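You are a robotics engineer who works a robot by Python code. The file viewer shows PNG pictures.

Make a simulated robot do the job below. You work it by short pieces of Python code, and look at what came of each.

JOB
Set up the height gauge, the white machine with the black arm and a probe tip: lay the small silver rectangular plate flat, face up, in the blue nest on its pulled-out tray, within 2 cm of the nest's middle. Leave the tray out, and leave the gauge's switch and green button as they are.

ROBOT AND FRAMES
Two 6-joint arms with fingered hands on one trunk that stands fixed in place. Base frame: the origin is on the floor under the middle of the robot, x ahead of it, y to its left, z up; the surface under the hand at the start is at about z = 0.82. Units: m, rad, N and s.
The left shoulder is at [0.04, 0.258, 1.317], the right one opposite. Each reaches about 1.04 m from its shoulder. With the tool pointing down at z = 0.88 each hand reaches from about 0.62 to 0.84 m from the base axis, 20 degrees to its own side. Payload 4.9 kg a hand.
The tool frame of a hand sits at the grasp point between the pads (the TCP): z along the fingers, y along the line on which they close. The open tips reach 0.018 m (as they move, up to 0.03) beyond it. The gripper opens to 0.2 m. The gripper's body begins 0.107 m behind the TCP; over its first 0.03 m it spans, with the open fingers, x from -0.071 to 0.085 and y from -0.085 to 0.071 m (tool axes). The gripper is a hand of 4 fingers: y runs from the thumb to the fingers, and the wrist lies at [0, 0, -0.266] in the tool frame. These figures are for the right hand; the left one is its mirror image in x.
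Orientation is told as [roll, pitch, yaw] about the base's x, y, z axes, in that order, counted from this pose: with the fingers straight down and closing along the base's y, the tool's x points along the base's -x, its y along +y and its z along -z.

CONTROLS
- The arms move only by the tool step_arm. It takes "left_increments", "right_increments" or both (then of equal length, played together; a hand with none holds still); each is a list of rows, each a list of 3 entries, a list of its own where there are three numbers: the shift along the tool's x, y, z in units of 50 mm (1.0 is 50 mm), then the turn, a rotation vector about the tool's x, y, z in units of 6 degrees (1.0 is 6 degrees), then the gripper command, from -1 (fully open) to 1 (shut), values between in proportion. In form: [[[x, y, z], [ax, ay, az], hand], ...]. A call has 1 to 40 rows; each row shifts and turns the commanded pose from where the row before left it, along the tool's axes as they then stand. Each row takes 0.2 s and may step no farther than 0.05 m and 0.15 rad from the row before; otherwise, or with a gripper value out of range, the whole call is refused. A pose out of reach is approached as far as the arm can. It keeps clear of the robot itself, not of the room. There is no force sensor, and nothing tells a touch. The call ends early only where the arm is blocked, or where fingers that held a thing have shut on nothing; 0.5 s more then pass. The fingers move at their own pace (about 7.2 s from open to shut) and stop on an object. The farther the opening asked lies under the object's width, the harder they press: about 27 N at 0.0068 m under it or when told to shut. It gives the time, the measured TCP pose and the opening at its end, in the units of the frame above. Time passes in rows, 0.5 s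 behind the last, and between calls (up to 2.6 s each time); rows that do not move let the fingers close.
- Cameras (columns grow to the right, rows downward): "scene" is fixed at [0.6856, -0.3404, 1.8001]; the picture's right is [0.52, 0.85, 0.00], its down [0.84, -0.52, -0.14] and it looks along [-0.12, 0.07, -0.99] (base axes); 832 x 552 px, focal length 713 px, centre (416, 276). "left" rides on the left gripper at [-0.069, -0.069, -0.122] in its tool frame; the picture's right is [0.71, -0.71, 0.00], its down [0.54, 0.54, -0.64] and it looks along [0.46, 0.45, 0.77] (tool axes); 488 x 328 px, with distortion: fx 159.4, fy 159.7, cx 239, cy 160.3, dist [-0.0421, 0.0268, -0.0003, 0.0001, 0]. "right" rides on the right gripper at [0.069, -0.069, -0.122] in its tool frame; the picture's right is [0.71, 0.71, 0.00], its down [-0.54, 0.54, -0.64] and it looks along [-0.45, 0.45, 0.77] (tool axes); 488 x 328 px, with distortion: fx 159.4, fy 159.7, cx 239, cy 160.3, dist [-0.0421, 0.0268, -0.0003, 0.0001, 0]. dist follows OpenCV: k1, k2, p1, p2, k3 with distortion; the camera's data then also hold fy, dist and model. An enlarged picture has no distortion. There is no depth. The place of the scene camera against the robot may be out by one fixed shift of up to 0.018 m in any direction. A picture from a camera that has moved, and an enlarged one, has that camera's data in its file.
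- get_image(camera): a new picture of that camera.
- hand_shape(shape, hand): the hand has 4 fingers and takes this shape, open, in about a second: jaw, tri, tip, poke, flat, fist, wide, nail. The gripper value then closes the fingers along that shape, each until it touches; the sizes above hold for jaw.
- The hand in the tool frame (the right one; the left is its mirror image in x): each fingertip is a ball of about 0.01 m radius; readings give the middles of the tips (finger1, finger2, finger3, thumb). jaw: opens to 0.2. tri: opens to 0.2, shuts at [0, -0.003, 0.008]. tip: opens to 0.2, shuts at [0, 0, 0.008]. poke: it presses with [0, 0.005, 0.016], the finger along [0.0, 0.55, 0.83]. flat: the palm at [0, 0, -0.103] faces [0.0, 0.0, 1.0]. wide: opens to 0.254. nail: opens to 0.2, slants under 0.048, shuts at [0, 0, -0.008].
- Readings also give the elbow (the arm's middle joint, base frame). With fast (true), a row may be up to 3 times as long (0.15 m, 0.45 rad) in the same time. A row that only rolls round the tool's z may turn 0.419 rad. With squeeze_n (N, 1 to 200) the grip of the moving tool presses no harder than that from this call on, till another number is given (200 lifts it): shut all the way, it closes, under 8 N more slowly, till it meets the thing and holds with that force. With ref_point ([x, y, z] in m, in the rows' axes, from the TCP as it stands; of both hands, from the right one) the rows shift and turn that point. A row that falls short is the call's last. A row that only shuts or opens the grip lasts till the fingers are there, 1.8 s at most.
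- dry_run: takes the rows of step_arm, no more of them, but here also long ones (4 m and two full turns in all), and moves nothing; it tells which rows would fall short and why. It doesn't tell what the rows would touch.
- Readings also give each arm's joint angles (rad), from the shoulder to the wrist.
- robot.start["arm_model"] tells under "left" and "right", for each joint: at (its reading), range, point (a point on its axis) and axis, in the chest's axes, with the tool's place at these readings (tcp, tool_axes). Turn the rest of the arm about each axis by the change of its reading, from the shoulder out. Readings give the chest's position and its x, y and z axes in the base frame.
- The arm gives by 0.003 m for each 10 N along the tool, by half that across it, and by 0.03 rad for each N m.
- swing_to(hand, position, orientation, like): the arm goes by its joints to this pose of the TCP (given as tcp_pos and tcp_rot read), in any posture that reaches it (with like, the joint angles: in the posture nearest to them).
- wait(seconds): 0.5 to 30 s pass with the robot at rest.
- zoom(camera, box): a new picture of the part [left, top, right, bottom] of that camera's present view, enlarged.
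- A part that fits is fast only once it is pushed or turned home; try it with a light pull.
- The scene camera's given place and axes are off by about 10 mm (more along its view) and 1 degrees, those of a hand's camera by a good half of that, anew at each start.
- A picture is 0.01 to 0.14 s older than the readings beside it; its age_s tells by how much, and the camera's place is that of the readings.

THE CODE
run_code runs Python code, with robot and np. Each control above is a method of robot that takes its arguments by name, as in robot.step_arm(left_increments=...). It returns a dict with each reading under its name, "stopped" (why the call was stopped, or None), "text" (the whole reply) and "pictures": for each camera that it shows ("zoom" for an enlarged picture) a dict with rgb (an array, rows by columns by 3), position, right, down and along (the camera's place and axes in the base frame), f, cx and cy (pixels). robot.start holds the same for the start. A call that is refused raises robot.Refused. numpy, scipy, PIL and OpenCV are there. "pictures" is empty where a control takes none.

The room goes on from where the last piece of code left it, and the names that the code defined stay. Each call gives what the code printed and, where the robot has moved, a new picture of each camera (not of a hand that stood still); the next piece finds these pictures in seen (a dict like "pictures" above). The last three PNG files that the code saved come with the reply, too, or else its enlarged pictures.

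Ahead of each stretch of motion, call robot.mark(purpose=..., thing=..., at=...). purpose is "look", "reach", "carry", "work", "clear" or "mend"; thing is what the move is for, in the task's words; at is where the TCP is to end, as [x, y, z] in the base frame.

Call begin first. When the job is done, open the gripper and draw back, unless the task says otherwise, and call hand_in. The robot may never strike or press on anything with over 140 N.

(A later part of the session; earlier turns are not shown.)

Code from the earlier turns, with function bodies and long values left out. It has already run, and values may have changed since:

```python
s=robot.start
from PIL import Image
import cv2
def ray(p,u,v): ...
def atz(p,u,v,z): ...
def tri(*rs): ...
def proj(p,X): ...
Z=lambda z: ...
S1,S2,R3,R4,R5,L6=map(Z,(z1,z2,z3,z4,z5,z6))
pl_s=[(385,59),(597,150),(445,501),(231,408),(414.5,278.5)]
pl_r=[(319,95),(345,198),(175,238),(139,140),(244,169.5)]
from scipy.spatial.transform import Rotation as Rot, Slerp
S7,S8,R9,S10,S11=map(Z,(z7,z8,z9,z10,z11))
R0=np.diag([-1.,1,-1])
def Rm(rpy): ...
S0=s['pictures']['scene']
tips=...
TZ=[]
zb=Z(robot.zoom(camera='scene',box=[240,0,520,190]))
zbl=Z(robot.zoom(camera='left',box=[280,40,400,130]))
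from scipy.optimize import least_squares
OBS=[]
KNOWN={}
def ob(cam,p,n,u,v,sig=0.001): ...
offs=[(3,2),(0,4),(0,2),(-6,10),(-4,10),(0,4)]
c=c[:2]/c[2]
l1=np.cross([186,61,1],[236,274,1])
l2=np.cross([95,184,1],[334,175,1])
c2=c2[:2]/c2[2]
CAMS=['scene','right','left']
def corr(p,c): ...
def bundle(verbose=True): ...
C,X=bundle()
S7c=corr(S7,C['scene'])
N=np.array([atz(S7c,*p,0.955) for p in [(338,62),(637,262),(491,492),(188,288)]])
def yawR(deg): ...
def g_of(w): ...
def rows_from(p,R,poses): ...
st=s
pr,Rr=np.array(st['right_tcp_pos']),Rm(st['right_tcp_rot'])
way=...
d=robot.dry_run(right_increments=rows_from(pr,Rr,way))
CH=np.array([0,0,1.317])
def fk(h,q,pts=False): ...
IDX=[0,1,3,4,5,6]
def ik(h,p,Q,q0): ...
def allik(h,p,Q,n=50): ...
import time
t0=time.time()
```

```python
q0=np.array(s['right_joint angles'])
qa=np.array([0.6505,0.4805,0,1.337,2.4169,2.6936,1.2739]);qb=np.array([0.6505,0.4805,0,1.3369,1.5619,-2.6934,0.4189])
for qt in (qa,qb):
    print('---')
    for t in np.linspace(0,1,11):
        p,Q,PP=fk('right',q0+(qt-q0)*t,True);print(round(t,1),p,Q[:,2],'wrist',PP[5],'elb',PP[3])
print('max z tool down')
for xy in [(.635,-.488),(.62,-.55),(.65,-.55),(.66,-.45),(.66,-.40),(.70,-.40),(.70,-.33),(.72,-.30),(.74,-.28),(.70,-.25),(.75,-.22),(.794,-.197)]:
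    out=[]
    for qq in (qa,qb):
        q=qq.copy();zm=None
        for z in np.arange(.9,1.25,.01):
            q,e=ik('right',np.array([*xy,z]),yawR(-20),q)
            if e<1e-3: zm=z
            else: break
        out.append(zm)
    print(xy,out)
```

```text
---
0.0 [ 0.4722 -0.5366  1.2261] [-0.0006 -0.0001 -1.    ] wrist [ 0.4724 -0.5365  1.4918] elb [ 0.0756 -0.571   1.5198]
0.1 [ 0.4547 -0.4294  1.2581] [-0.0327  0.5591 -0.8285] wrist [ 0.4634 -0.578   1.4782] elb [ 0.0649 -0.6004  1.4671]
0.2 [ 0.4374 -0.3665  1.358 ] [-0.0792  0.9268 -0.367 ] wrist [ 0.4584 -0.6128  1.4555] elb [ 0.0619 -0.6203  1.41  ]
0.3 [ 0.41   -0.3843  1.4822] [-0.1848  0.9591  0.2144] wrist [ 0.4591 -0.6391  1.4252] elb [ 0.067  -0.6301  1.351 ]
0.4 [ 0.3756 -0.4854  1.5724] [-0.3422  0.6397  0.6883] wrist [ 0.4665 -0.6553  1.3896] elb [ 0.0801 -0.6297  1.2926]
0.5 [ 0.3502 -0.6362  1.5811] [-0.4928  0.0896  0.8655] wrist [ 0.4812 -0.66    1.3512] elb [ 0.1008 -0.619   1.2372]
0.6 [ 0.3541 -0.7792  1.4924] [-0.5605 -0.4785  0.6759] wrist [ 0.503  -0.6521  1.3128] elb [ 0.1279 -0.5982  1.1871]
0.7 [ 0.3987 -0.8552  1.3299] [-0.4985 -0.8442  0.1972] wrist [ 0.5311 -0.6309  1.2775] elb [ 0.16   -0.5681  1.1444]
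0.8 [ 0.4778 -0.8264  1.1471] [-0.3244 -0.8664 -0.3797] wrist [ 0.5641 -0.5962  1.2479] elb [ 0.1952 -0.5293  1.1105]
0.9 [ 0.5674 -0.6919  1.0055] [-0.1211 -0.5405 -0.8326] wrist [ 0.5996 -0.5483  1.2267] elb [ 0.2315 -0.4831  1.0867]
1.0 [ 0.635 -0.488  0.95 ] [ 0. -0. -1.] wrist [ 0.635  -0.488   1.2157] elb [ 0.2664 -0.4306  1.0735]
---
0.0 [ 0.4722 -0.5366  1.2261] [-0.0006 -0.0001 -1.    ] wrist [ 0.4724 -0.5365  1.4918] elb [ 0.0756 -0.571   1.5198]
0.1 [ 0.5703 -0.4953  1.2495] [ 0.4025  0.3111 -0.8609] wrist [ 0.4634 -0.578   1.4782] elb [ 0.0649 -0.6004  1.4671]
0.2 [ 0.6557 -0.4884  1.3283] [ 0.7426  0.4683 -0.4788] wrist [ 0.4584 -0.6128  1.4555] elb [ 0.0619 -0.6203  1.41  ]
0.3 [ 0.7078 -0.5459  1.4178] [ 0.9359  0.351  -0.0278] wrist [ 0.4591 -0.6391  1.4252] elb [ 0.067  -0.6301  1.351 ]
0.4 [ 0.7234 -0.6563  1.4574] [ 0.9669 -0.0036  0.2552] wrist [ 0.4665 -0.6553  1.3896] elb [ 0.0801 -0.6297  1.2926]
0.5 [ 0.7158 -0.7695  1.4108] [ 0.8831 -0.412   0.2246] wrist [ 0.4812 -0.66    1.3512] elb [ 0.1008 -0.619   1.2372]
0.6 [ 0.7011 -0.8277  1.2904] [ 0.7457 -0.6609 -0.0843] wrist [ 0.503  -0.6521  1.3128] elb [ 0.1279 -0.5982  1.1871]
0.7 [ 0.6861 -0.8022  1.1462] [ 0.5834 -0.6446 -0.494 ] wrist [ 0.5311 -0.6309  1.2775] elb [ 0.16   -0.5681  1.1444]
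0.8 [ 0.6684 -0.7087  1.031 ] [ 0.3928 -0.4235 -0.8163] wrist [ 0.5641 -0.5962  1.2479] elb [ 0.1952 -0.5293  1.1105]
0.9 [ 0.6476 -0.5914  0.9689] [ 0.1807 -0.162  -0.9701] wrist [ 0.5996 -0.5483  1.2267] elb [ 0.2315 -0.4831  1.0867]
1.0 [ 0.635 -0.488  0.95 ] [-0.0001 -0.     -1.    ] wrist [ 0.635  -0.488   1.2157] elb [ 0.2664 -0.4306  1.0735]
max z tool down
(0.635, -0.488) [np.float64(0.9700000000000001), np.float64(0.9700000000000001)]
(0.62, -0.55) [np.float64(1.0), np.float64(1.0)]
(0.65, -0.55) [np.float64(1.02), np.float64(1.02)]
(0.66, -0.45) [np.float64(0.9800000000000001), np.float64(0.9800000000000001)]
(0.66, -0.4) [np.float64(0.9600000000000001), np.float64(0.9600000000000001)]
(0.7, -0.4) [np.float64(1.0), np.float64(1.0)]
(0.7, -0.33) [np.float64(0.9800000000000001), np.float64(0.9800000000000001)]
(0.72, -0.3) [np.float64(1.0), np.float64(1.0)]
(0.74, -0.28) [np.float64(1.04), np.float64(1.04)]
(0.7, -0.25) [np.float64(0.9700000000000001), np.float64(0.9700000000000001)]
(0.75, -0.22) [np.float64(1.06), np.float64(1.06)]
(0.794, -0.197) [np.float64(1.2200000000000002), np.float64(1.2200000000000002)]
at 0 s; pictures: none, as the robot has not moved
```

```python
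def leanR(yaw,lean,az):
    # fingers lean toward azimuth az by lean degrees
    a=np.radians(az);ax=np.array([np.sin(a),-np.cos(a),0])
    return Rot.from_rotvec(ax*np.radians(lean)).as_matrix()@yawR(yaw)
print(leanR(0,30,0)[:,2])
def sweep(qt):
    P=np.array([fk('right',q0+(qt-q0)*t)[0] for t in np.linspace(0,1,15)])
    a,b=P[0],P[-1];u=np.clip((P-a)@(b-a)/((b-a)@(b-a)),0,1)
    return np.linalg.norm(P-(a+u[:,None]*(b-a)),axis=1).max(),np.linalg.norm(np.diff(P,axis=0),axis=1).sum(),P[:,2].min()
res=[]
for p in [(.58,-.52,1.10),(.61,-.51,1.04),(.62,-.56,1.08)]:
    for lean in (15,25,35,50):
        for az in (-90,-60,-30,0,30,60):
            q,e=ik('right',np.array(p),leanR(-50,lean,az),np.array([.6,.6,0,1.6,.5,-2,-.5]))
            if e<1e-3: res.append((p,lean,az,np.array(sweep(q)),q,fk('right',q,True)[2][3]))
for r in res: print(*r)
print('cream box',tri(ray(corr(S0,C['scene']),183,218),ray(corr(s['pictures']['right'],C['right']),280,16)))
zz=robot.zoom(camera='right',box=[150,0,330,60])
zz=robot.zoom(camera='scene',box=[0,40,260,380])
```

```text
[ 0.5    0.    -0.866]
(0.58, -0.52, 1.1) 15 0 [0.3539 1.0372 1.1   ] [ 0.5161  0.9232  0.      1.7656  1.975  -2.5208  0.4687] [ 0.1795 -0.5557  1.1374]
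(0.58, -0.52, 1.1) 15 30 [0.3656 1.0788 1.1   ] [ 0.5428  0.9448  0.      1.672   2.0972 -2.5001  0.4388] [ 0.181  -0.5605  1.1467]
(0.58, -0.52, 1.1) 15 60 [0.3859 1.16   1.1   ] [ 0.6401  0.8717  0.      1.5357  2.3635 -2.8134  0.6562] [ 0.2097 -0.5437  1.144 ]
(0.58, -0.52, 1.1) 25 -30 [0.3295 0.9411 1.1   ] [ 0.4132  0.9219  0.      1.9452  1.6643 -2.4029  0.4189] [ 0.1605 -0.5554  1.1237]
(0.58, -0.52, 1.1) 25 0 [0.3199 0.8929 1.1   ] [ 0.2559  1.2561  0.      1.9004  1.7843 -1.8116  0.1834] [ 0.1009 -0.6129  1.2136]
(0.58, -0.52, 1.1) 25 30 [0.3346 0.9651 1.1   ] [ 0.2983  1.2451  0.      1.7471  2.0194 -1.8235  0.0742] [ 0.1064 -0.6116  1.2125]
(0.58, -0.52, 1.1) 25 60 [0.3796 1.1309 1.1   ] [ 0.5337  1.0098  0.      1.525   2.256  -2.34    0.2811] [ 0.1692 -0.574   1.1628]
(0.58, -0.52, 1.1) 35 -30 [0.3062 0.8324 1.1   ] [ 0.2385  1.0945  0.      2.077   1.4217 -2.0174  0.3345] [ 0.1122 -0.5897  1.1585]
(0.58, -0.52, 1.1) 35 60 [0.3662 1.0983 1.1   ] [ 0.4001  1.142   0.      1.5024  2.32   -1.9987  0.0166] [ 0.1306 -0.5975  1.1869]
(0.58, -0.52, 1.1) 50 -90 [0.3305 0.9784 1.1   ] [ 0.5687  0.1749  0.      1.7489  0.4109 -2.8102 -0.0461] [ 0.2655 -0.3231  1.025 ]
(0.58, -0.52, 1.1) 50 -60 [0.2984 0.8464 1.1   ] [ 0.3442  0.4204  0.      2.0749  0.6191 -2.4531  0.0129] [ 0.1858 -0.4104  1.0074]
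(0.58, -0.52, 1.1) 50 60 [0.3437 1.0581 1.0995] [ 0.1747  1.2999  0.      1.4473  2.5721 -1.6273 -0.3613] [ 0.0896 -0.6176  1.2244]
(0.61, -0.51, 1.04) 15 -30 [0.3457 1.0676 1.04  ] [ 0.5259  0.6711  0.      1.7119  1.6523 -2.6304  0.4152] [ 0.215  -0.4901  1.0807]
(0.61, -0.51, 1.04) 15 0 [0.3465 1.0631 1.04  ] [ 0.4939  0.7781  0.      1.689   1.7225 -2.4147  0.3098] [ 0.1948 -0.52    1.0985]
(0.61, -0.51, 1.04) 15 30 [0.3596 1.1094 1.04  ] [ 0.5258  0.8076  0.      1.5955  1.8625 -2.4039  0.2903] [ 0.1978 -0.5277  1.1104]
(0.61, -0.51, 1.04) 15 60 [0.3845 1.1964 1.04  ] [ 0.6202  0.7596  0.      1.4538  2.0445 -2.615   0.4034] [ 0.2239 -0.5151  1.1159]
(0.61, -0.51, 1.04) 25 -60 [0.3335 1.0366 1.04  ] [ 0.5165  0.4966  0.      1.7754  1.3437 -2.7875  0.4022] [ 0.2305 -0.4359  1.0479]
(0.61, -0.51, 1.04) 25 -30 [0.3192 0.9604 1.04  ] [ 0.3915  0.7411  0.      1.8631  1.3974 -2.312   0.2585] [ 0.1753 -0.51    1.0751]
(0.61, -0.51, 1.04) 25 0 [0.3143 0.9376 1.04  ] [ 0.3032  0.9737  0.      1.8257  1.5854 -1.9281  0.1364] [ 0.1339 -0.5667  1.1266]
(0.61, -0.51, 1.04) 25 30 [0.3313 1.0126 1.04  ] [ 0.3491  1.0047  0.      1.6737  1.8333 -1.9133  0.0495] [ 0.1392 -0.573   1.1402]
(0.61, -0.51, 1.04) 25 60 [0.3768 1.1723 1.04  ] [ 0.5364  0.8713  0.      1.4435  2.0624 -2.2872  0.1685] [ 0.1909 -0.5436  1.1273]
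(0.61, -0.51, 1.04) 35 -60 [0.3143 0.954  1.04  ] [ 0.4351  0.4291  0.      1.8677  0.9231 -2.5488  0.156 ] [ 0.2127 -0.4133  1.0231]
(0.61, -0.51, 1.04) 35 -30 [0.2955 0.859  1.04  ] [ 0.2502  0.8137  0.      1.9886  1.1712 -2.035   0.188 ] [ 0.1352 -0.5293  1.0768]
(0.61, -0.51, 1.04) 35 0 [0.2756 0.7788 1.04  ] [ 0.0249  1.3006  0.      1.9369  1.4731 -1.3192  0.0655] [ 0.0752 -0.6177  1.2183]
(0.61, -0.51, 1.04) 35 30 [0.2961 0.8917 1.04  ] [ 0.0912  1.2778  0.      1.7295  1.9045 -1.3437 -0.2019] [ 0.0824 -0.6153  1.2127]
(0.61, -0.51, 1.04) 35 60 [0.367  1.1512 1.04  ] [ 0.4423  0.9666  0.      1.4172  2.1503 -2.0235 -0.0343] [ 0.1603 -0.5652  1.1394]
(0.61, -0.51, 1.04) 50 -90 [0.3259 0.9683 1.04  ] [ 0.547   0.1241  0.      1.6102  0.1641 -2.5197 -0.166 ] [ 0.2606 -0.3043  1.0178]
(0.61, -0.51, 1.04) 50 -60 [0.2843 0.8295 1.04  ] [ 0.3081  0.3012  0.      1.9542  0.3241 -2.1757 -0.1526] [ 0.1793 -0.3688  0.9874]
(0.61, -0.51, 1.04) 50 -30 [0.2617 0.7222 1.04  ] [ 0.04    0.8887  0.      2.1202  0.7949 -1.6805  0.1848] [ 0.0821 -0.5478  1.0833]
(0.61, -0.51, 1.04) 50 60 [0.3577 1.1377 1.04  ] [ 0.3095  1.0532  0.      1.349   2.3621 -1.7487 -0.3214] [ 0.1274 -0.5824  1.1511]
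(0.62, -0.56, 1.08) 15 -30 [0.379  1.1053 1.08  ] [ 0.6328  0.7416  0.      1.5959  1.7094 -2.646   0.3497] [ 0.2291 -0.5101  1.1145]
(0.62, -0.56, 1.08) 15 0 [0.3819 1.1103 1.08  ] [ 0.61    0.8287  0.      1.5618  1.7858 -2.4671  0.2542] [ 0.2113 -0.5331  1.1291]
(0.62, -0.56, 1.08) 15 30 [0.3997 1.1672 1.08  ] [ 0.6572  0.8383  0.      1.4537  1.9258 -2.5001  0.2566] [ 0.2184 -0.5355  1.1395]
(0.62, -0.56, 1.08) 15 60 [0.4291 1.263  1.08  ] [ 0.7668  0.7812  0.      1.2945  2.1237 -2.7612  0.4146] [ 0.2474 -0.5208  1.1489]
(0.62, -0.56, 1.08) 25 -60 [0.3622 1.0609 1.08  ] [ 0.6094  0.6036  0.      1.6849  1.4227 -2.7678  0.348 ] [ 0.2427 -0.4699  1.0838]
(0.62, -0.56, 1.08) 25 -30 [0.3455 0.9911 1.08  ] [ 0.4816  0.8399  0.      1.7614  1.4834 -2.2948  0.1919] [ 0.1844 -0.5359  1.1114]
(0.62, -0.56, 1.08) 25 0 [0.3423 0.9828 1.08  ] [ 0.4049  1.0312  0.      1.7064  1.6754 -1.9657  0.0619] [ 0.1456 -0.5782  1.1537]
(0.62, -0.56, 1.08) 25 30 [0.3696 1.0775 1.08  ] [ 0.484   1.0172  0.      1.5333  1.9084 -2.0345  0.0095] [ 0.1603 -0.5755  1.1586]
(0.62, -0.56, 1.08) 25 60 [0.4254 1.2503 1.08  ] [ 0.6978  0.8744  0.      1.2758  2.1254 -2.4535  0.1776] [ 0.2189 -0.5444  1.1547]
(0.62, -0.56, 1.08) 35 -60 [0.3381 0.9775 1.08  ] [ 0.519   0.5671  0.      1.7961  1.0693 -2.5538  0.1565] [ 0.2245 -0.4585  1.06  ]
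(0.62, -0.56, 1.08) 35 -30 [0.3131 0.8798 1.08  ] [ 0.3162  0.9607  0.      1.9006  1.2925 -1.9733  0.1352] [ 0.1376 -0.5639  1.124 ]
(0.62, -0.56, 1.08) 35 0 [0.2882 0.8032 1.08  ] [ 0.0512  1.4351  0.      1.8254  1.6344 -1.2523 -0.0617] [ 0.0753 -0.6278  1.2683]
(0.62, -0.56, 1.08) 35 30 [0.3297 0.9654 1.08  ] [ 0.2349  1.256   0.      1.5917  1.9959 -1.5147 -0.2443] [ 0.0988 -0.6129  1.2123]
(0.62, -0.56, 1.08) 35 60 [0.4193 1.2402 1.08  ] [ 0.6198  0.9528  0.      1.243   2.2055 -2.2221 -0.0078] [ 0.1922 -0.5622  1.1601]
(0.62, -0.56, 1.08) 50 -90 [0.347  0.9939 1.08  ] [ 0.6277  0.2443  0.      1.5698  0.3029 -2.5611 -0.1723] [ 0.2791 -0.3484  1.0432]
(0.62, -0.56, 1.08) 50 -60 [0.3025 0.8586 1.08  ] [ 0.3835  0.4814  0.      1.9112  0.5459 -2.2371 -0.0885] [ 0.1941 -0.4309  1.0226]
(0.62, -0.56, 1.08) 50 -30 [0.2687 0.7196 1.08  ] [ 0.0458  1.1705  0.      2.0541  0.9616 -1.5376  0.2285] [ 0.0794 -0.6017  1.1733]
(0.62, -0.56, 1.08) 50 60 [0.4114 1.2365 1.08  ] [ 0.5071  1.0254  0.      1.168   2.3978 -1.9818 -0.2543] [ 0.1626 -0.5771  1.1637]
cream box (array([ 0.3234, -0.4768,  0.8236]), [0.0007, 0.0007])
at 0 s; pictures: 024_zoom.png, 025_zoom.png
```

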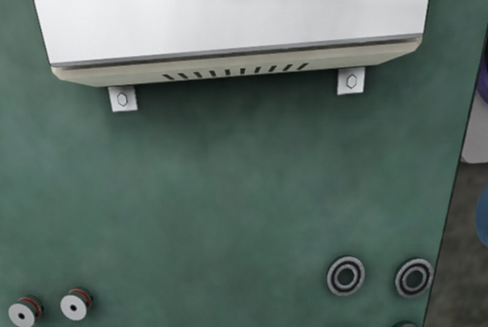

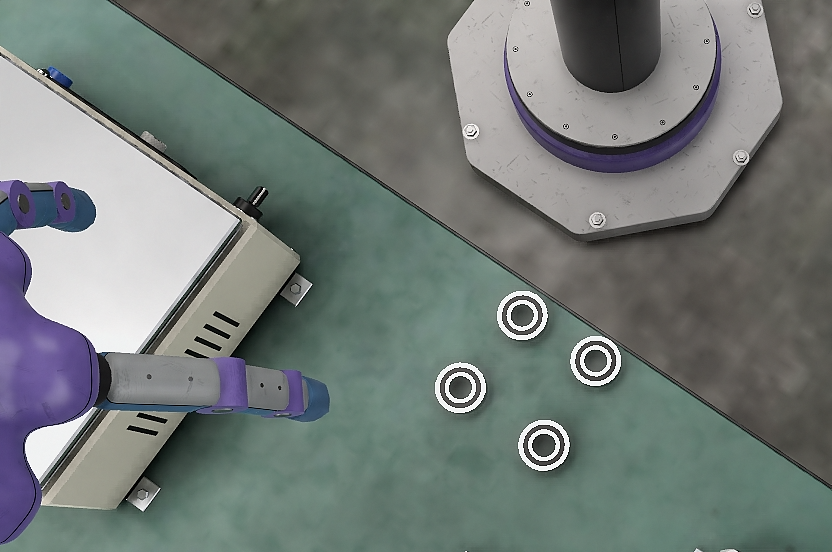

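```python
Sb=corr(Z(zz),C['scene']);Rb=corr(Z(robot.zoom(camera='right',box=[150,0,330,60])),C['right'])
x,e=tri(ray(Sb,241,220),ray(Rb,422,35));print('box top corner',x,e)
print('foot',tri(ray(Sb,295,289),ray(Rb,352,80)),tri(ray(Sb,143,494),ray(Rb,123,99)))
print([atz(Sb,*p,x[2]) for p in [(0,50),(45,500)]],atz(Rb,52,63,x[2]))
print('switch',atz(Sb,263,190,.9),'blue',atz(Sb,62,75,.9))
R9c=corr(R9,C['right'])
# gauge arm near-side plane
n=np.array([np.cos(np.radians(23.3)),np.sin(np.radians(23.3)),0])
for uv in [(372,131),(382,228),(130,140),(130,232),(48,228),(325,250)]:
    o,dd=ray(R9c,*uv);print(uv,o+dd*((X['armscr']-o)@n)/(dd@n))
R3c=corr(R3,C['right']);S0c=corr(S0,C['scene'])
print('bearings',[tri(ray(S0c,*a),ray(R3c,*b)) for a,b in [((335,314),(280,60)),((366,262),(323,55))]])
print('spools',[tri(ray(S0c,*a),ray(R3c,*b)) for a,b in [((141,482),(102,34)),((184,510),(114,70))]])
```

```text
box top corner [ 0.3    -0.4663  0.9474] [0.0008, 0.0008]
foot (array([ 0.3217, -0.4783,  0.8225]), [0.0011, 0.0011]) (array([ 0.4048, -0.6732,  0.819 ]), [0.0003, 0.0003])
[array([ 0.0857, -0.5557,  0.9474]), array([ 0.4065, -0.6892,  0.9474])] [ 0.3962 -0.6963  0.9474]
switch [ 0.2677 -0.4478  0.9   ] blue [ 0.0979 -0.5366  0.9   ]
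(372, 131) [ 0.8161 -0.3307  1.0844]
(382, 228) [ 0.8166 -0.3317  1.148 ]
(130, 140) [ 0.882  -0.4837  1.0843]
(130, 232) [ 0.8789 -0.4764  1.1454]
(48, 228) [ 0.8999 -0.5252  1.1413]
(325, 250) [ 0.8308 -0.3648  1.1598]
bearings [(array([ 0.5505, -0.3696,  0.8259]), [0.0, 0.0]), (array([ 0.5134, -0.297 ,  0.8269]), [0.0009, 0.0009])]
spools [(array([ 0.6037, -0.6902,  0.85  ]), [0.0002, 0.0002]), (array([ 0.6634, -0.6617,  0.8508]), [0.0006, 0.0006])]
at 0 s; pictures: 026_zoom.png
```

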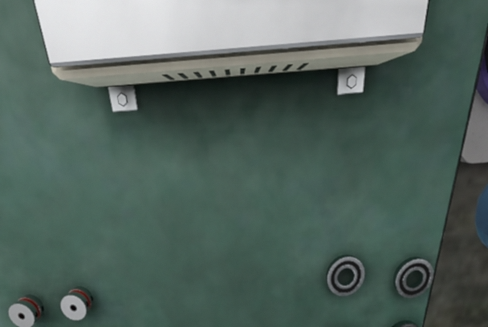

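```python
def rpy(Q): return list(map(float,Rot.from_matrix(Q@R0.T).as_euler('xyz')))
pt=np.array([.585,-.515,1.09]);Qt=leanR(-50,18,0)
q,e=ik('right',pt,Qt,np.array([.5,.9,0,1.7,1.9,-2.4,.4]));print(q,e,rpy(Qt))
robot.mark(purpose='reach',thing='small silver rectangular plate',at=[0.635,-0.488,0.84])
try:
    st=robot.swing_to(hand='right',position=list(map(float,pt)),orientation=rpy(Qt),like=list(map(float,q)))
    print(st['text'])
except robot.Refused as ex: print('refused',ex)
```

```text
[ 0.453   0.9609  0.      1.8034  1.8615 -2.3289  0.3595] 3.4309902525281614e-09 [0.24394585831164356, -0.19996221125455405, -0.897257042917176]
t: 8.5
left_tcp_pos: [0.7375, -0.0211, 1.1915]
left_tcp_rot: [-0.001, 0.001, -0.446]
left_finger_gap: 0.2
left_shape: jaw
left_fingertips: [[-0.1094, 0.0008, 0.0078], [-0.0001, 0.1109, 0.0081], [0.1098, 0.0002, 0.0082], [0.0002, -0.1096, 0.0082]]
left_joint angles: [1.499, -0.389, 0.0, 0.489, 1.07, -2.644, 2.601]
left_elbow: [0.3857, 0.1175, 1.323]
right_tcp_pos: [0.5862, -0.5139, 1.0899]
right_tcp_rot: [0.247, -0.198, -0.896]
right_finger_gap: 0.1999
right_shape: jaw
right_fingertips: [[0.1087, 0.0002, 0.0077], [-0.0003, 0.1092, 0.0086], [-0.1092, -0.0008, 0.0079], [-0.0001, -0.1104, 0.0077]]
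right_joint angles: [0.452, 0.963, 0.0, 1.803, 1.861, -2.321, 0.354]
right_elbow: [0.1635, -0.5638, 1.1397]
chest position: [0.0003, 0.0014, 1.317]
chest axes: [[1.0, 0.0, -0.0001], [0.0, 1.0, -0.0001], [0.0001, 0.0001, 1.0]]
at 8 s; pictures: scene, right
```

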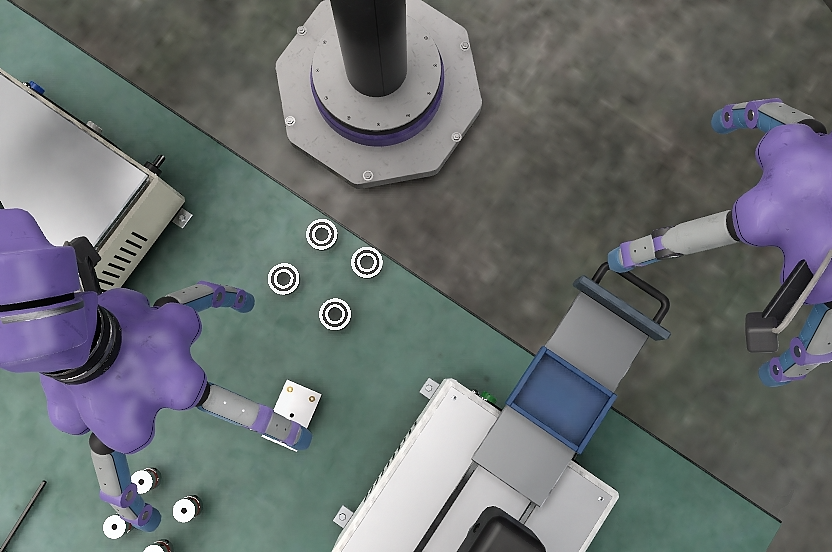

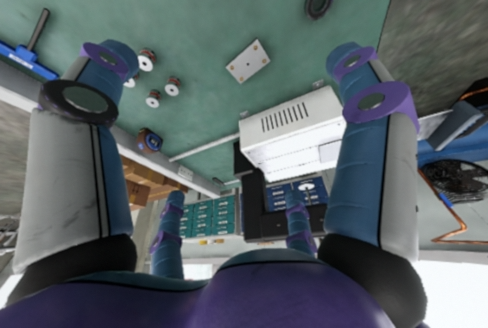

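```python
st=robot.hand_shape(shape='tip',hand='right')
print({k:v for k,v in st.items() if k.startswith('right')})
A1=Z(robot.zoom(camera='right',box=[208,33,288,89]))
A2=Z(robot.zoom(camera='right',box=[290,85,488,205]))
for z in (A1,A2): print({k:v for k,v in z.items() if k!='rgb'})
def up(p,name,k=2):
    Image.fromarray(cv2.resize(p['rgb'],None,fx=k,fy=k,interpolation=cv2.INTER_CUBIC)).save(name)
up(A1,'a1.png');up(A2,'a2.png')
```

```text
{'right_tcp_pos': [0.5861, -0.514, 1.09], 'right_tcp_rot': [0.245, -0.2, -0.896], 'right_finger_gap': 0.1999, 'right_shape': 'tip', 'right_fingertips': [[0.1441, 0.0002, -0.0112], [-0.0003, 0.1092, 0.0086], [-0.1436, 0.0001, -0.0121], [-0.0001, -0.1104, 0.0077]], 'right_joint angles': [0.454, 0.962, 0.0, 1.803, 1.861, -2.323, 0.354], 'right_elbow': [0.163, -0.5634, 1.1377]}
{'position': array([ 0.4551, -0.5067,  1.1761]), 'right': array([0.0816, 0.9962, 0.0294]), 'down': array([ 0.5247, -0.068 ,  0.8487]), 'along': array([ 0.8474, -0.0538, -0.5282]), 'f': 908.7, 'cx': 191.8, 'cy': 735.8, 'age_s': 0.026}
{'position': array([ 0.4551, -0.5067,  1.1761]), 'right': array([0.0816, 0.9962, 0.0294]), 'down': array([ 0.5247, -0.068 ,  0.8487]), 'along': array([ 0.8474, -0.0538, -0.5282]), 'f': 414.3, 'cx': -133.1, 'cy': 203.6, 'age_s': 0.026}
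at 9 s; pictures: scene, a1.png, a2.png
```

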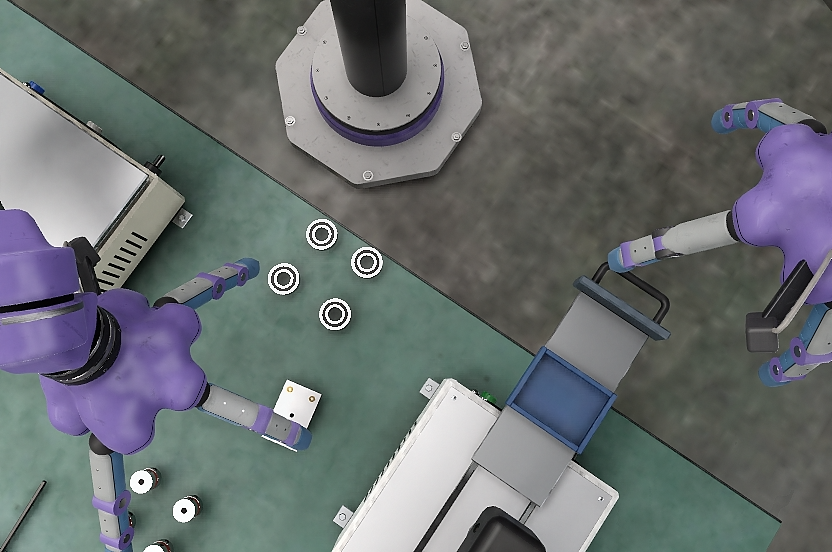

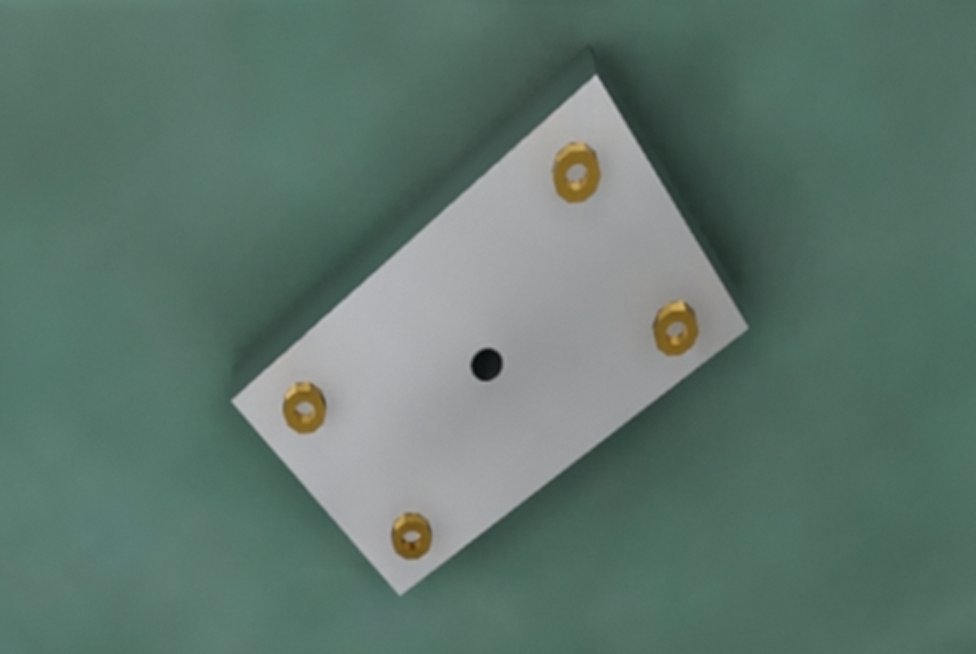

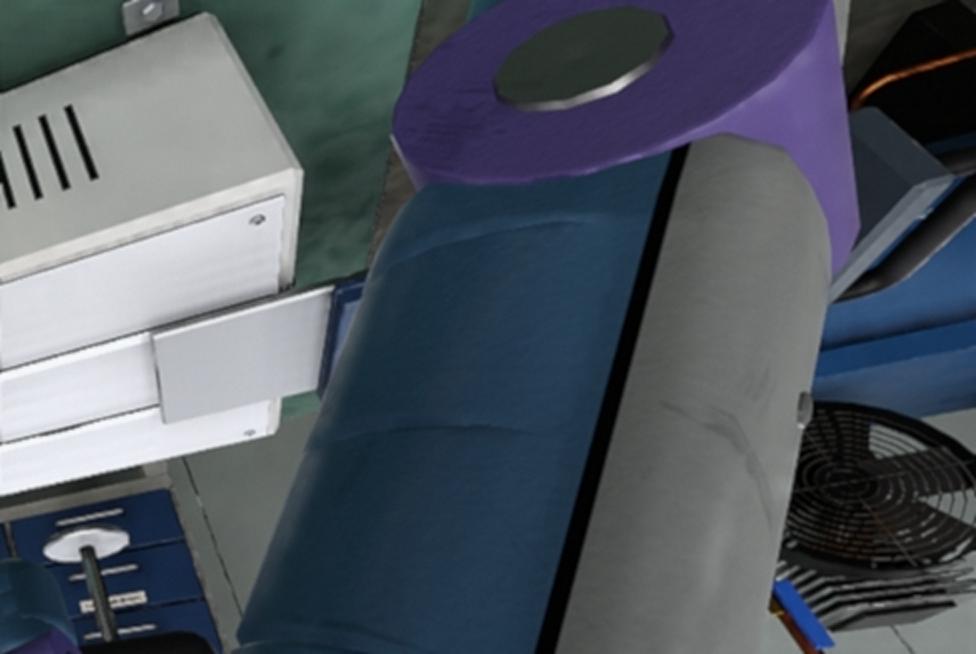

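```python
for k,uv in enumerate([(596,74),(748,327),(400,596),(231,401),(486.5,364.5)]):
    ob('right',A1,'pl%d'%k,uv[0]/2,uv[1]/2,0.002)
for n,uv in [('scr1',(257,219)),('scr2',(250,432)),('trayA',(154,334)),('trayB',(164,423))]:
    ob('right',A2,n,uv[0]/2,uv[1]/2,0.003)
C,X=bundle()
A1c=corr(A1,C['right'])
for th in (0,.008,.01,.012,.014): print(th,2*proj(A1c,X['pl0']-[0,0,th]),2*proj(A1c,X['pl3']-[0,0,th]))
A3=Z(robot.zoom(camera='right',box=[290,0,350,40]));up(A3,'a3.png')
S12=Z(robot.zoom(camera='scene',box=[295,285,375,340]));up(S12,'s12.png',1)
im=A1['rgb'][5:75,255:335].astype(float);im=np.clip((im-30)*3,0,255).astype(np.uint8)
Image.fromarray(cv2.resize(im,None,fx=10,fy=10,interpolation=cv2.INTER_CUBIC)).save('c.png')
```

```text
cost 11.725265486623199 53
scene [ 0.0083 -0.0138  0.0129 -0.0013  0.0072  0.0172]
right [ 0.0022  0.0017  0.0028  0.0027  0.0093 -0.0024]
left [-0.0043  0.0011  0.0042 -0.0029 -0.0061 -0.0052]
armscr [ 0.8249 -0.3499  1.1088] [0.0015 0.001  0.0039]
base [-0.      0.0001  0.0424] [0.001  0.001  0.0106]
no1 [ 0.7304 -0.176   0.9437] [0.0014 0.0015 0.0053]
no2 [ 0.7616 -0.2508  0.9443] [0.0015 0.0012 0.0052]
no3 [ 0.8553 -0.2106  0.9528] [0.002  0.0014 0.0053]
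pl0 [ 0.5908 -0.4687  0.8301] [0.0011 0.0013 0.0052]
pl1 [ 0.6321 -0.4402  0.8296] [0.0012 0.0012 0.0051]
pl2 [ 0.6778 -0.5062  0.8294] [0.0013 0.0015 0.005 ]
pl3 [ 0.6365 -0.5348  0.8298] [0.0012 0.0016 0.005 ]
pl4 [ 0.6343 -0.4875  0.8299] [0.0012 0.0014 0.005 ]
scr1 [ 0.7245 -0.2981  0.9345] [0.0013 0.0011 0.0045]
scr2 [ 0.9145 -0.2164  0.9323] [0.0023 0.0014 0.0046]
tf1 [ 0.7    -0.1028  0.9435] [0.0016 0.0019 0.0053]
tf2 [ 0.7882 -0.0648  0.943 ] [0.002  0.0024 0.006 ]
tipleft0 [ 0.837  -0.0685  1.1837] [0.0008 0.0009 0.001 ]
tipleft2 [0.6375 0.0266 1.1835] [0.0009 0.0009 0.001 ]
tipleft3 [ 0.6897 -0.1205  1.1833] [0.0008 0.0008 0.001 ]
tipright0 [ 0.3742 -0.489   1.2185] [0.0009 0.0008 0.001 ]
tipright1 [ 0.5205 -0.438   1.2175] [0.0008 0.0008 0.001 ]
tipright2 [ 0.5716 -0.5844  1.2182] [0.0008 0.0008 0.001 ]
trayA [ 0.794  -0.3182  0.9403] [0.0016 0.0011 0.0044]
trayB [ 0.8811 -0.2812  0.9408] [0.002  0.0012 0.0045]
0 [596.2059  74.7505] [230.7656 401.3748]
0.008 [591.6045  53.2978] [231.2911 378.4839]
0.01 [590.4746  48.0297] [231.4205 372.8502]
0.012 [589.3526  42.7989] [231.549  367.2514]
0.014 [588.2386  37.6048] [231.6767 361.6872]
at 9 s; pictures: a3.png, s12.png, c.png
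```

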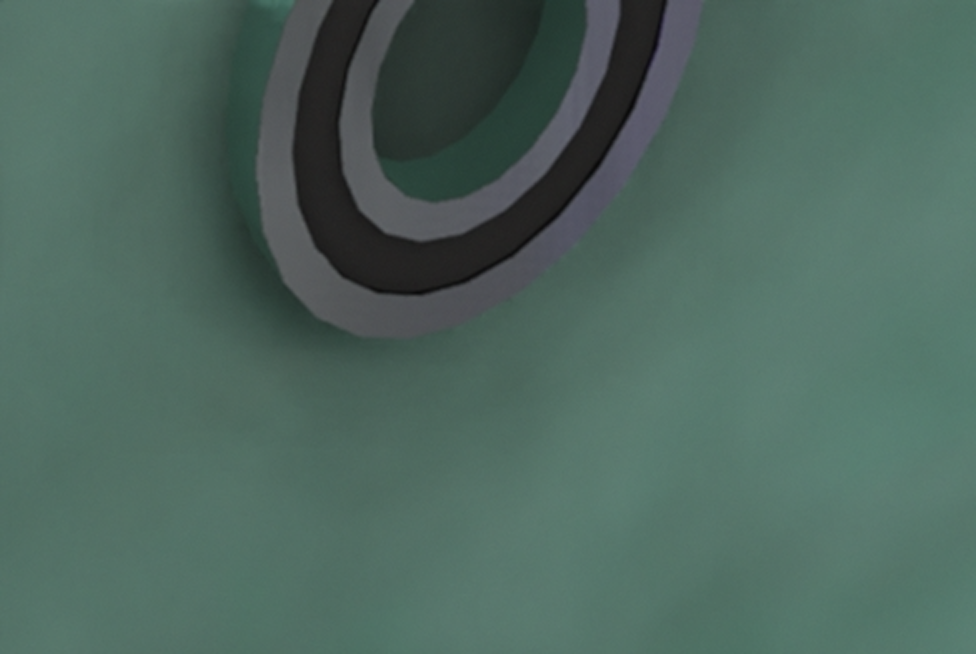

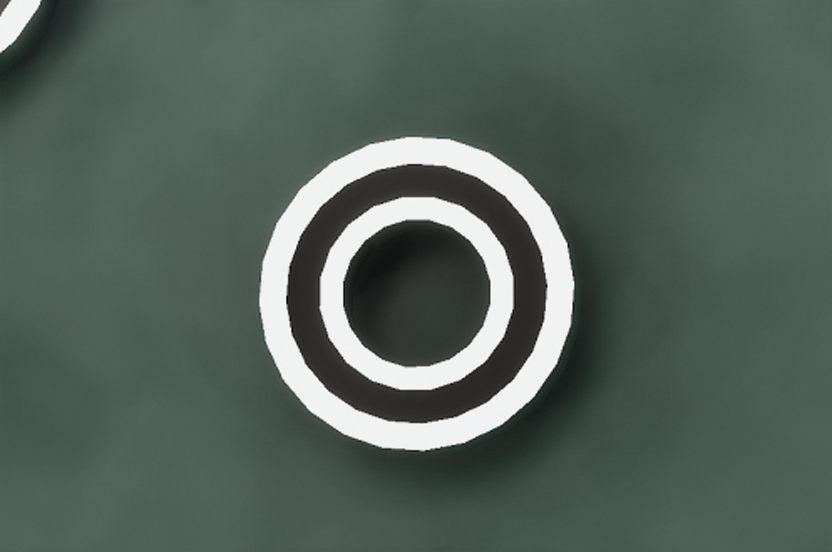

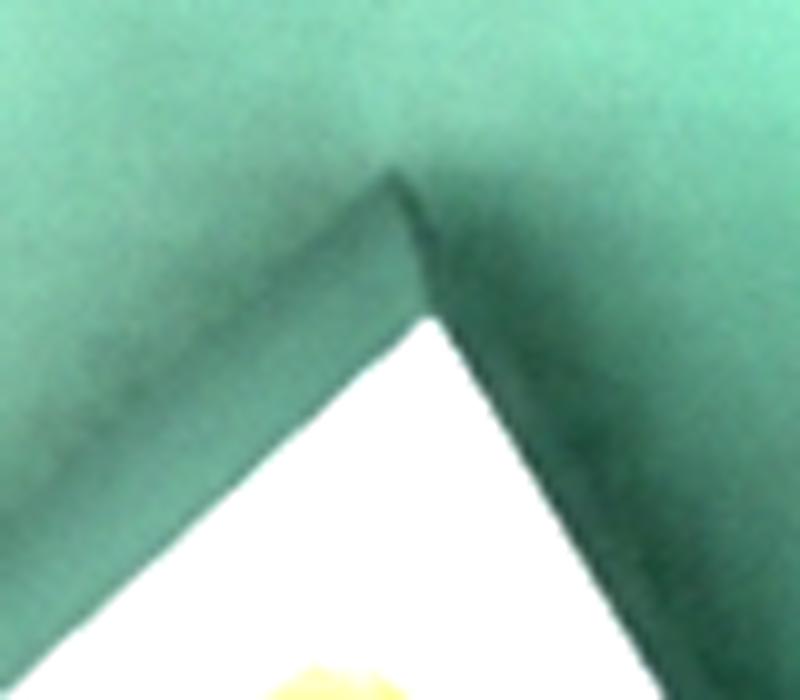

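```python
A3c=corr(A3,C['right']);b=atz(A3c,435/2,202/2,.831)
for th in (.008,.01,.012,.014,.016): print(th,2*proj(A3c,b-[0,0,th]))
print(atz(corr(S12,C['scene']),417,293,.831))
def cur(h='right'): return np.array(st[h+'_tcp_pos']),Rm(st[h+'_tcp_rot'])
d=X['pl2']-X['pl1']+X['pl3']-X['pl0'];yp=np.degrees(np.arctan2(d[1],d[0]));print(yp)
pr,Rr=cur()
way=[([.634,-.4875,.90],yawR(yp),-1),([.634,-.4875,.839],yawR(yp),-1),([.634,-.4875,.94],yawR(yp),-1),([.64,-.34,1.0],leanR(-15,10,-5),-1),([.70,-.235,1.01],leanR(20,8,0),-1),([.794,-.195,1.01],yawR(23.3),-1),([.794,-.195,.972],yawR(23.3),-1)]
for p,Q,_ in way: print(ik('right',np.array(p),Q,qb))
print(robot.dry_run(right_increments=rows_from(pr,Rr,way))['text'])
pl,Rl=cur('left')
print(ik('left',np.array([.775,.10,1.1915]),Rl,np.array(st['left_joint angles'])))
print(robot.dry_run(left_increments=rows_from(pl,Rl,[([.775,.10,1.1915],Rl,-1)]))['text'])
```

```text
0.008 [412.4597 174.7604]
0.01 [406.9506 168.2166]
0.012 [401.4847 161.7242]
0.014 [396.0616 155.2827]
0.016 [390.6809 148.8914]
[ 0.551  -0.3689  0.831 ]
-55.322094983405634
(array([ 0.5959,  0.4637,  0.    ,  1.2958,  1.3698, -2.4749,  0.2306]), np.float64(7.447251035848696e-12))
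(array([ 0.5535,  0.4354,  0.    ,  1.2118,  1.1855, -2.2507,  0.0508]), np.float64(2.8189674167320193e-14))
(array([ 0.6358,  0.4783,  0.    ,  1.3344,  1.5221, -2.6477,  0.3802]), np.float64(6.214292629657916e-12))
(array([ 0.5691,  0.2275,  0.    ,  1.6902,  1.5261, -2.8623,  0.0115]), np.float64(0.009204528715788848))
(array([ 0.7581, -0.0504,  0.    ,  1.4317,  1.2117, -2.8208, -0.6541]), np.float64(1.1895488072597028e-07))
(array([ 1.2169, -0.0874,  0.    ,  0.5777,  0.7796, -2.2538, -1.0919]), np.float64(2.3183288929151273e-11))
(array([ 1.1879, -0.0865,  0.    ,  0.5371,  0.7085, -2.1414, -1.1612]), np.float64(1.1901731547878314e-09))
right hand would fall short: row 4, 5 (row 4: joint 5 at its end (1 is at the shoulder); short by 0.055 m and 0.227 rad; another posture of the arm reaches the last pose)
right fingertips at the last pose, as now bent (base frame): [[0.661, -0.253, 0.983], [0.75, -0.096, 0.964], [0.927, -0.139, 0.984], [0.837, -0.297, 0.964]]
(array([ 1.5113, -0.2143,  0.    ,  0.4698,  1.0706, -2.6235,  2.4172]), np.float64(2.4620801748546014e-13))
every row is in reach
left fingertips at the last pose, as now bent (base frame): [[0.874, 0.052, 1.184], [0.822, 0.198, 1.184], [0.675, 0.147, 1.184], [0.727, 0.0, 1.184]]
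at 9 s; pictures: scene
```

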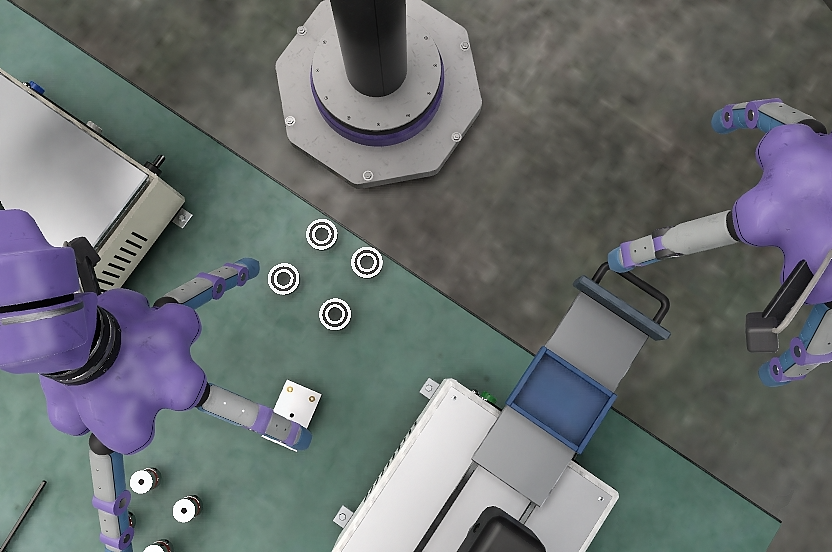

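```python
def ss(t): t=np.clip(t,0,1); return t*t*(3-2*t)
def slerp(A,B,t): return A@Rot.from_rotvec(Rot.from_matrix(A.T@B).as_rotvec()*t).as_matrix()
def show():
    print(st['stopped'],st['t'],{k:v for k,v in st.items() if k.startswith('right')})
    print([k for k in st if not k.startswith(('left','right','chest'))])
pr,Rr=cur();goal=np.array([.6343,-.4875,.875]);n=22;poses=[]
for i in range(1,n+1):
    t=ss(i/n);a=1-(1-t)**1.7
    p=pr+(goal-pr)*np.array([a,a,t])
    poses.append((p,slerp(Rr,yawR(yp),1-(1-t)**1.3),g_of(.074)))
q=np.array(st['right_joint angles']);mx=0
for p,Q,_ in poses:
    q,e=ik('right',p,Q,q);mx=max(mx,abs(q[5]));assert e<1e-3
print(mx)
rows=rows_from(pr,Rr,poses)
txt=robot.dry_run(right_increments=rows)['text'];print(txt)
if 'every row' in txt:
    robot.mark(purpose='reach',thing='small silver rectangular plate',at=[0.634,-0.4875,0.839])
    st=robot.step_arm(right_increments=rows);show()
```

```text
2.5799622444585726
every row is in reach
right fingertips at the last pose, as now bent (base frame): [[0.551, -0.37, 0.886], [0.723, -0.427, 0.867], [0.715, -0.608, 0.887], [0.542, -0.551, 0.867]]
None 14.1 {'right_tcp_pos': [0.6319, -0.4891, 0.8744], 'right_tcp_rot': [0.001, 0.001, -0.967], 'right_finger_gap': 0.0728, 'right_shape': 'tip', 'right_fingertips': [[0.1441, 0.0002, -0.0112], [0.0003, 0.0468, 0.0081], [-0.1465, 0.0, -0.0127], [-0.0001, -0.0472, 0.0081]], 'right_joint angles': [0.571, 0.457, 0.0, 1.271, 1.293, -2.377, 0.154], 'right_elbow': [0.2504, -0.4225, 1.0521], "right joints allow a turn about the tool's z of": [2.793, -3.142]}
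['stopped', 'text', 't', 'pictures']
at 14 s; pictures: scene, right
```

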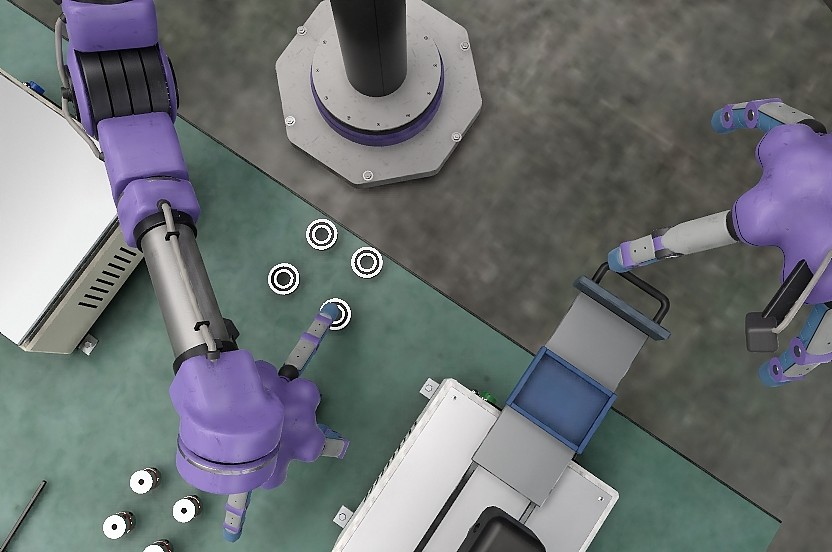

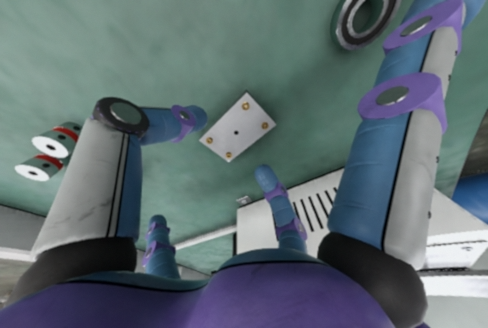

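```python
B1=Z(robot.zoom(camera='right',box=[160,82,325,193]));up(B1,'b1.png')
print({k:v for k,v in B1.items() if k!='rgb'})
B1c=corr(B1,C['right'])
for k in range(5): print(2*proj(B1c,X['pl%d'%k]))
pr,Rr=cur()
for i in (1,3):
    T=pr+Rr@np.array(st['right_fingertips'][i]);print(T,2*proj(B1c,T),2*B1['f']*.01/((T-B1c['position'])@B1c['along']))
```

```text
{'position': array([ 0.5368, -0.4716,  0.9955]), 'right': array([0.1807, 0.9836, 0.0014]), 'down': array([ 0.752 , -0.1391,  0.6444]), 'along': array([ 0.634 , -0.1154, -0.7647]), 'f': 464.8, 'cx': 233.6, 'cy': 231.1, 'age_s': 0.033}
[519.4841  63.9319]
[693.267  253.7726]
[411.4562 473.936 ]
[235.6372 345.8876]
[456.6599 301.5685]
[ 0.6703 -0.4623  0.8663] [618.3084 538.3027] 51.718750725797236
[ 0.5931 -0.516   0.8663] [215.2747 216.0785] 68.04503079188581
at 14 s; pictures: b1.png
```

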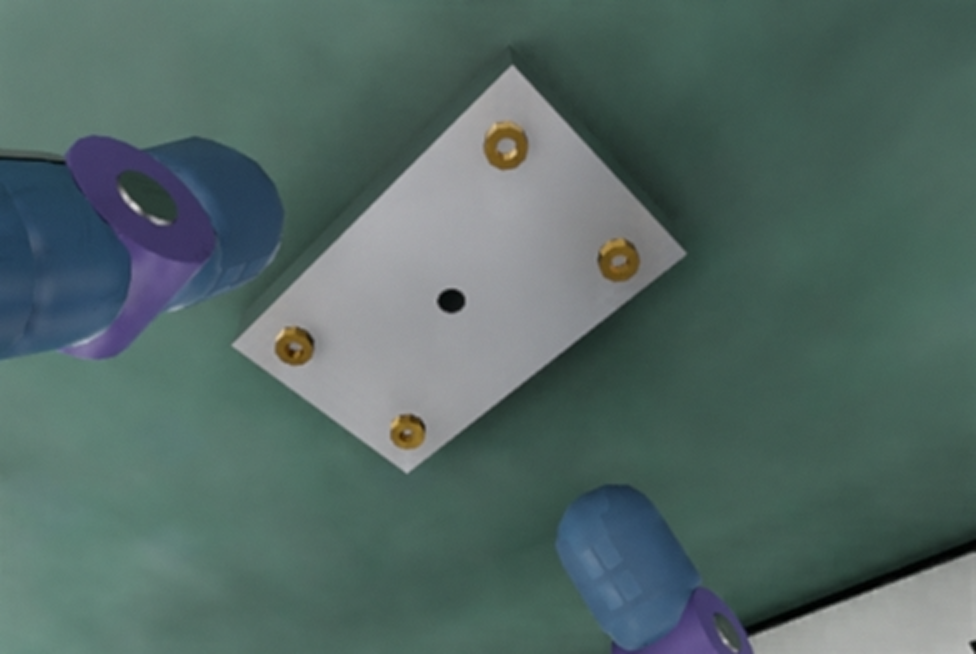

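```python
for k,uv in enumerate([(512.5,64),(687,253),(407.5,474),(232,346),(451.5,300.5)]):
    ob('right',B1,'pl%d'%k,uv[0]/2,uv[1]/2,0.002)
for i,uv in ((1,(612,540)),(3,(212,212))):
    n='tB%d'%i;KNOWN[n]=(pr+Rr@np.array(st['right_fingertips'][i]),np.array([.0008]*3));ob('right',B1,n,uv[0]/2,uv[1]/2,.005)
C,X=bundle()
B1c=corr(B1,C['right'])
for th in (0,.008,.01,.012,.014): print(th,2*proj(B1c,X['pl0']-[0,0,th]))
print(np.linalg.norm(X['pl0']-X['pl1']),np.linalg.norm(X['pl2']-X['pl1']))
print('plate in tool',Rr.T@(X['pl4']-pr))
B2=Z(robot.zoom(camera='right',box=[10,110,110,190]));up(B2,'b2.png')
```

```text
cost 12.942533113073631 67
scene [ 0.0083 -0.0147  0.0128 -0.0027  0.0072  0.0166]
right [ 0.0035  0.0019  0.0032  0.0033  0.0065 -0.0057]
left [-0.0046  0.0012  0.0048 -0.0022 -0.0065 -0.0062]
armscr [ 0.8252 -0.3497  1.1083] [0.0012 0.0009 0.0022]
base [-0.     -0.      0.0382] [0.001  0.001  0.0086]
no1 [ 0.7307 -0.1757  0.9419] [0.0012 0.0012 0.0033]
no2 [ 0.7621 -0.2507  0.9429] [0.0012 0.0011 0.0033]
no3 [ 0.856  -0.2103  0.9512] [0.0016 0.0012 0.0035]
pl0 [ 0.5912 -0.4692  0.8292] [0.0008 0.0007 0.002 ]
pl1 [ 0.6326 -0.4406  0.8285] [0.0009 0.0007 0.0017]
pl2 [ 0.6784 -0.5066  0.8289] [0.001  0.0008 0.0016]
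pl3 [ 0.6371 -0.5352  0.8293] [0.0009 0.0008 0.0017]
pl4 [ 0.6348 -0.4879  0.8289] [0.0009 0.0008 0.0018]
scr1 [ 0.7249 -0.2981  0.9334] [0.0011 0.0009 0.002 ]
scr2 [ 0.9154 -0.2161  0.9305] [0.0016 0.0011 0.0024]
tB1 [ 0.6703 -0.4625  0.8664] [0.0007 0.0007 0.0007]
tB3 [ 0.593  -0.5157  0.8661] [0.0007 0.0006 0.0008]
tf1 [ 0.7003 -0.1024  0.9414] [0.0015 0.0017 0.0036]
tf2 [ 0.7888 -0.0641  0.9405] [0.0018 0.002  0.0042]
tipleft0 [ 0.8369 -0.0684  1.1837] [0.0008 0.0009 0.001 ]
tipleft2 [0.6374 0.0266 1.1835] [0.0009 0.0009 0.001 ]
tipleft3 [ 0.6897 -0.1204  1.1834] [0.0008 0.0008 0.001 ]
tipright0 [ 0.3742 -0.4891  1.2185] [0.0009 0.0008 0.001 ]
tipright1 [ 0.5205 -0.438   1.2175] [0.0008 0.0008 0.001 ]
tipright2 [ 0.5716 -0.5844  1.2182] [0.0008 0.0008 0.001 ]
trayA [ 0.7945 -0.3182  0.9393] [0.0012 0.0009 0.002 ]
trayB [ 0.8818 -0.281   0.9394] [0.0015 0.001  0.0022]
0 [513.1626  63.9896]
0.008 [511.3278  49.8351]
0.01 [510.8903  46.4597]
0.012 [510.4608  43.1461]
0.014 [510.0391  39.8925]
0.050295350994603985 0.08037545733862493
plate in tool [-0.0007  0.003   0.0455]
at 14 s; pictures: b2.png
```

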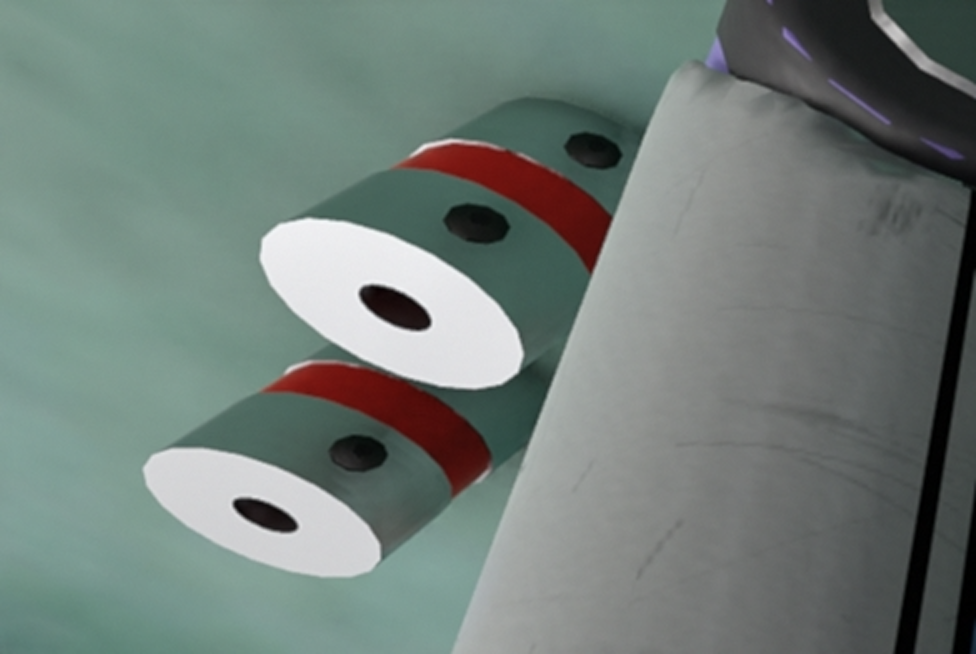

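```python
pr,Rr=cur();goal=np.array([.6348,-.4879,.8385]);n=6
poses=[(pr+(goal-pr)*np.array([ss(i/3),ss(i/3),ss(i/n)]),Rr,g_of(.074-.012*i/n)) for i in range(1,n+1)]
robot.mark(purpose='reach',thing='small silver rectangular plate',at=list(map(float,goal)))
rows=rows_from(pr,Rr,poses)+[[[0,0,0],[0,0,0],1.0]]
st=robot.step_arm(right_increments=rows,squeeze_n=15);show()
G1=Z(robot.zoom(camera='right',box=[160,95,325,206]));up(G1,'g1.png')
```

```text
None 17.2 {'right_tcp_pos': [0.6361, -0.4868, 0.8388], 'right_tcp_rot': [0.0, 0.001, -0.967], 'right_finger_gap': 0.0472, 'right_shape': 'tip', 'right_fingertips': [[0.1319, 0.0, -0.0019], [0.0003, 0.0319, 0.007], [-0.131, 0.0001, -0.0018], [0.0, -0.0322, 0.0064]], 'right_joint angles': [0.559, 0.433, 0.0, 1.204, 1.178, -2.246, 0.047], 'right_elbow': [0.2483, -0.4136, 1.0495], "right joints allow a turn about the tool's z of": [2.967, -2.967]}
['stopped', 'text', 't', 'pictures']
at 17 s; pictures: scene, right, g1.png
```

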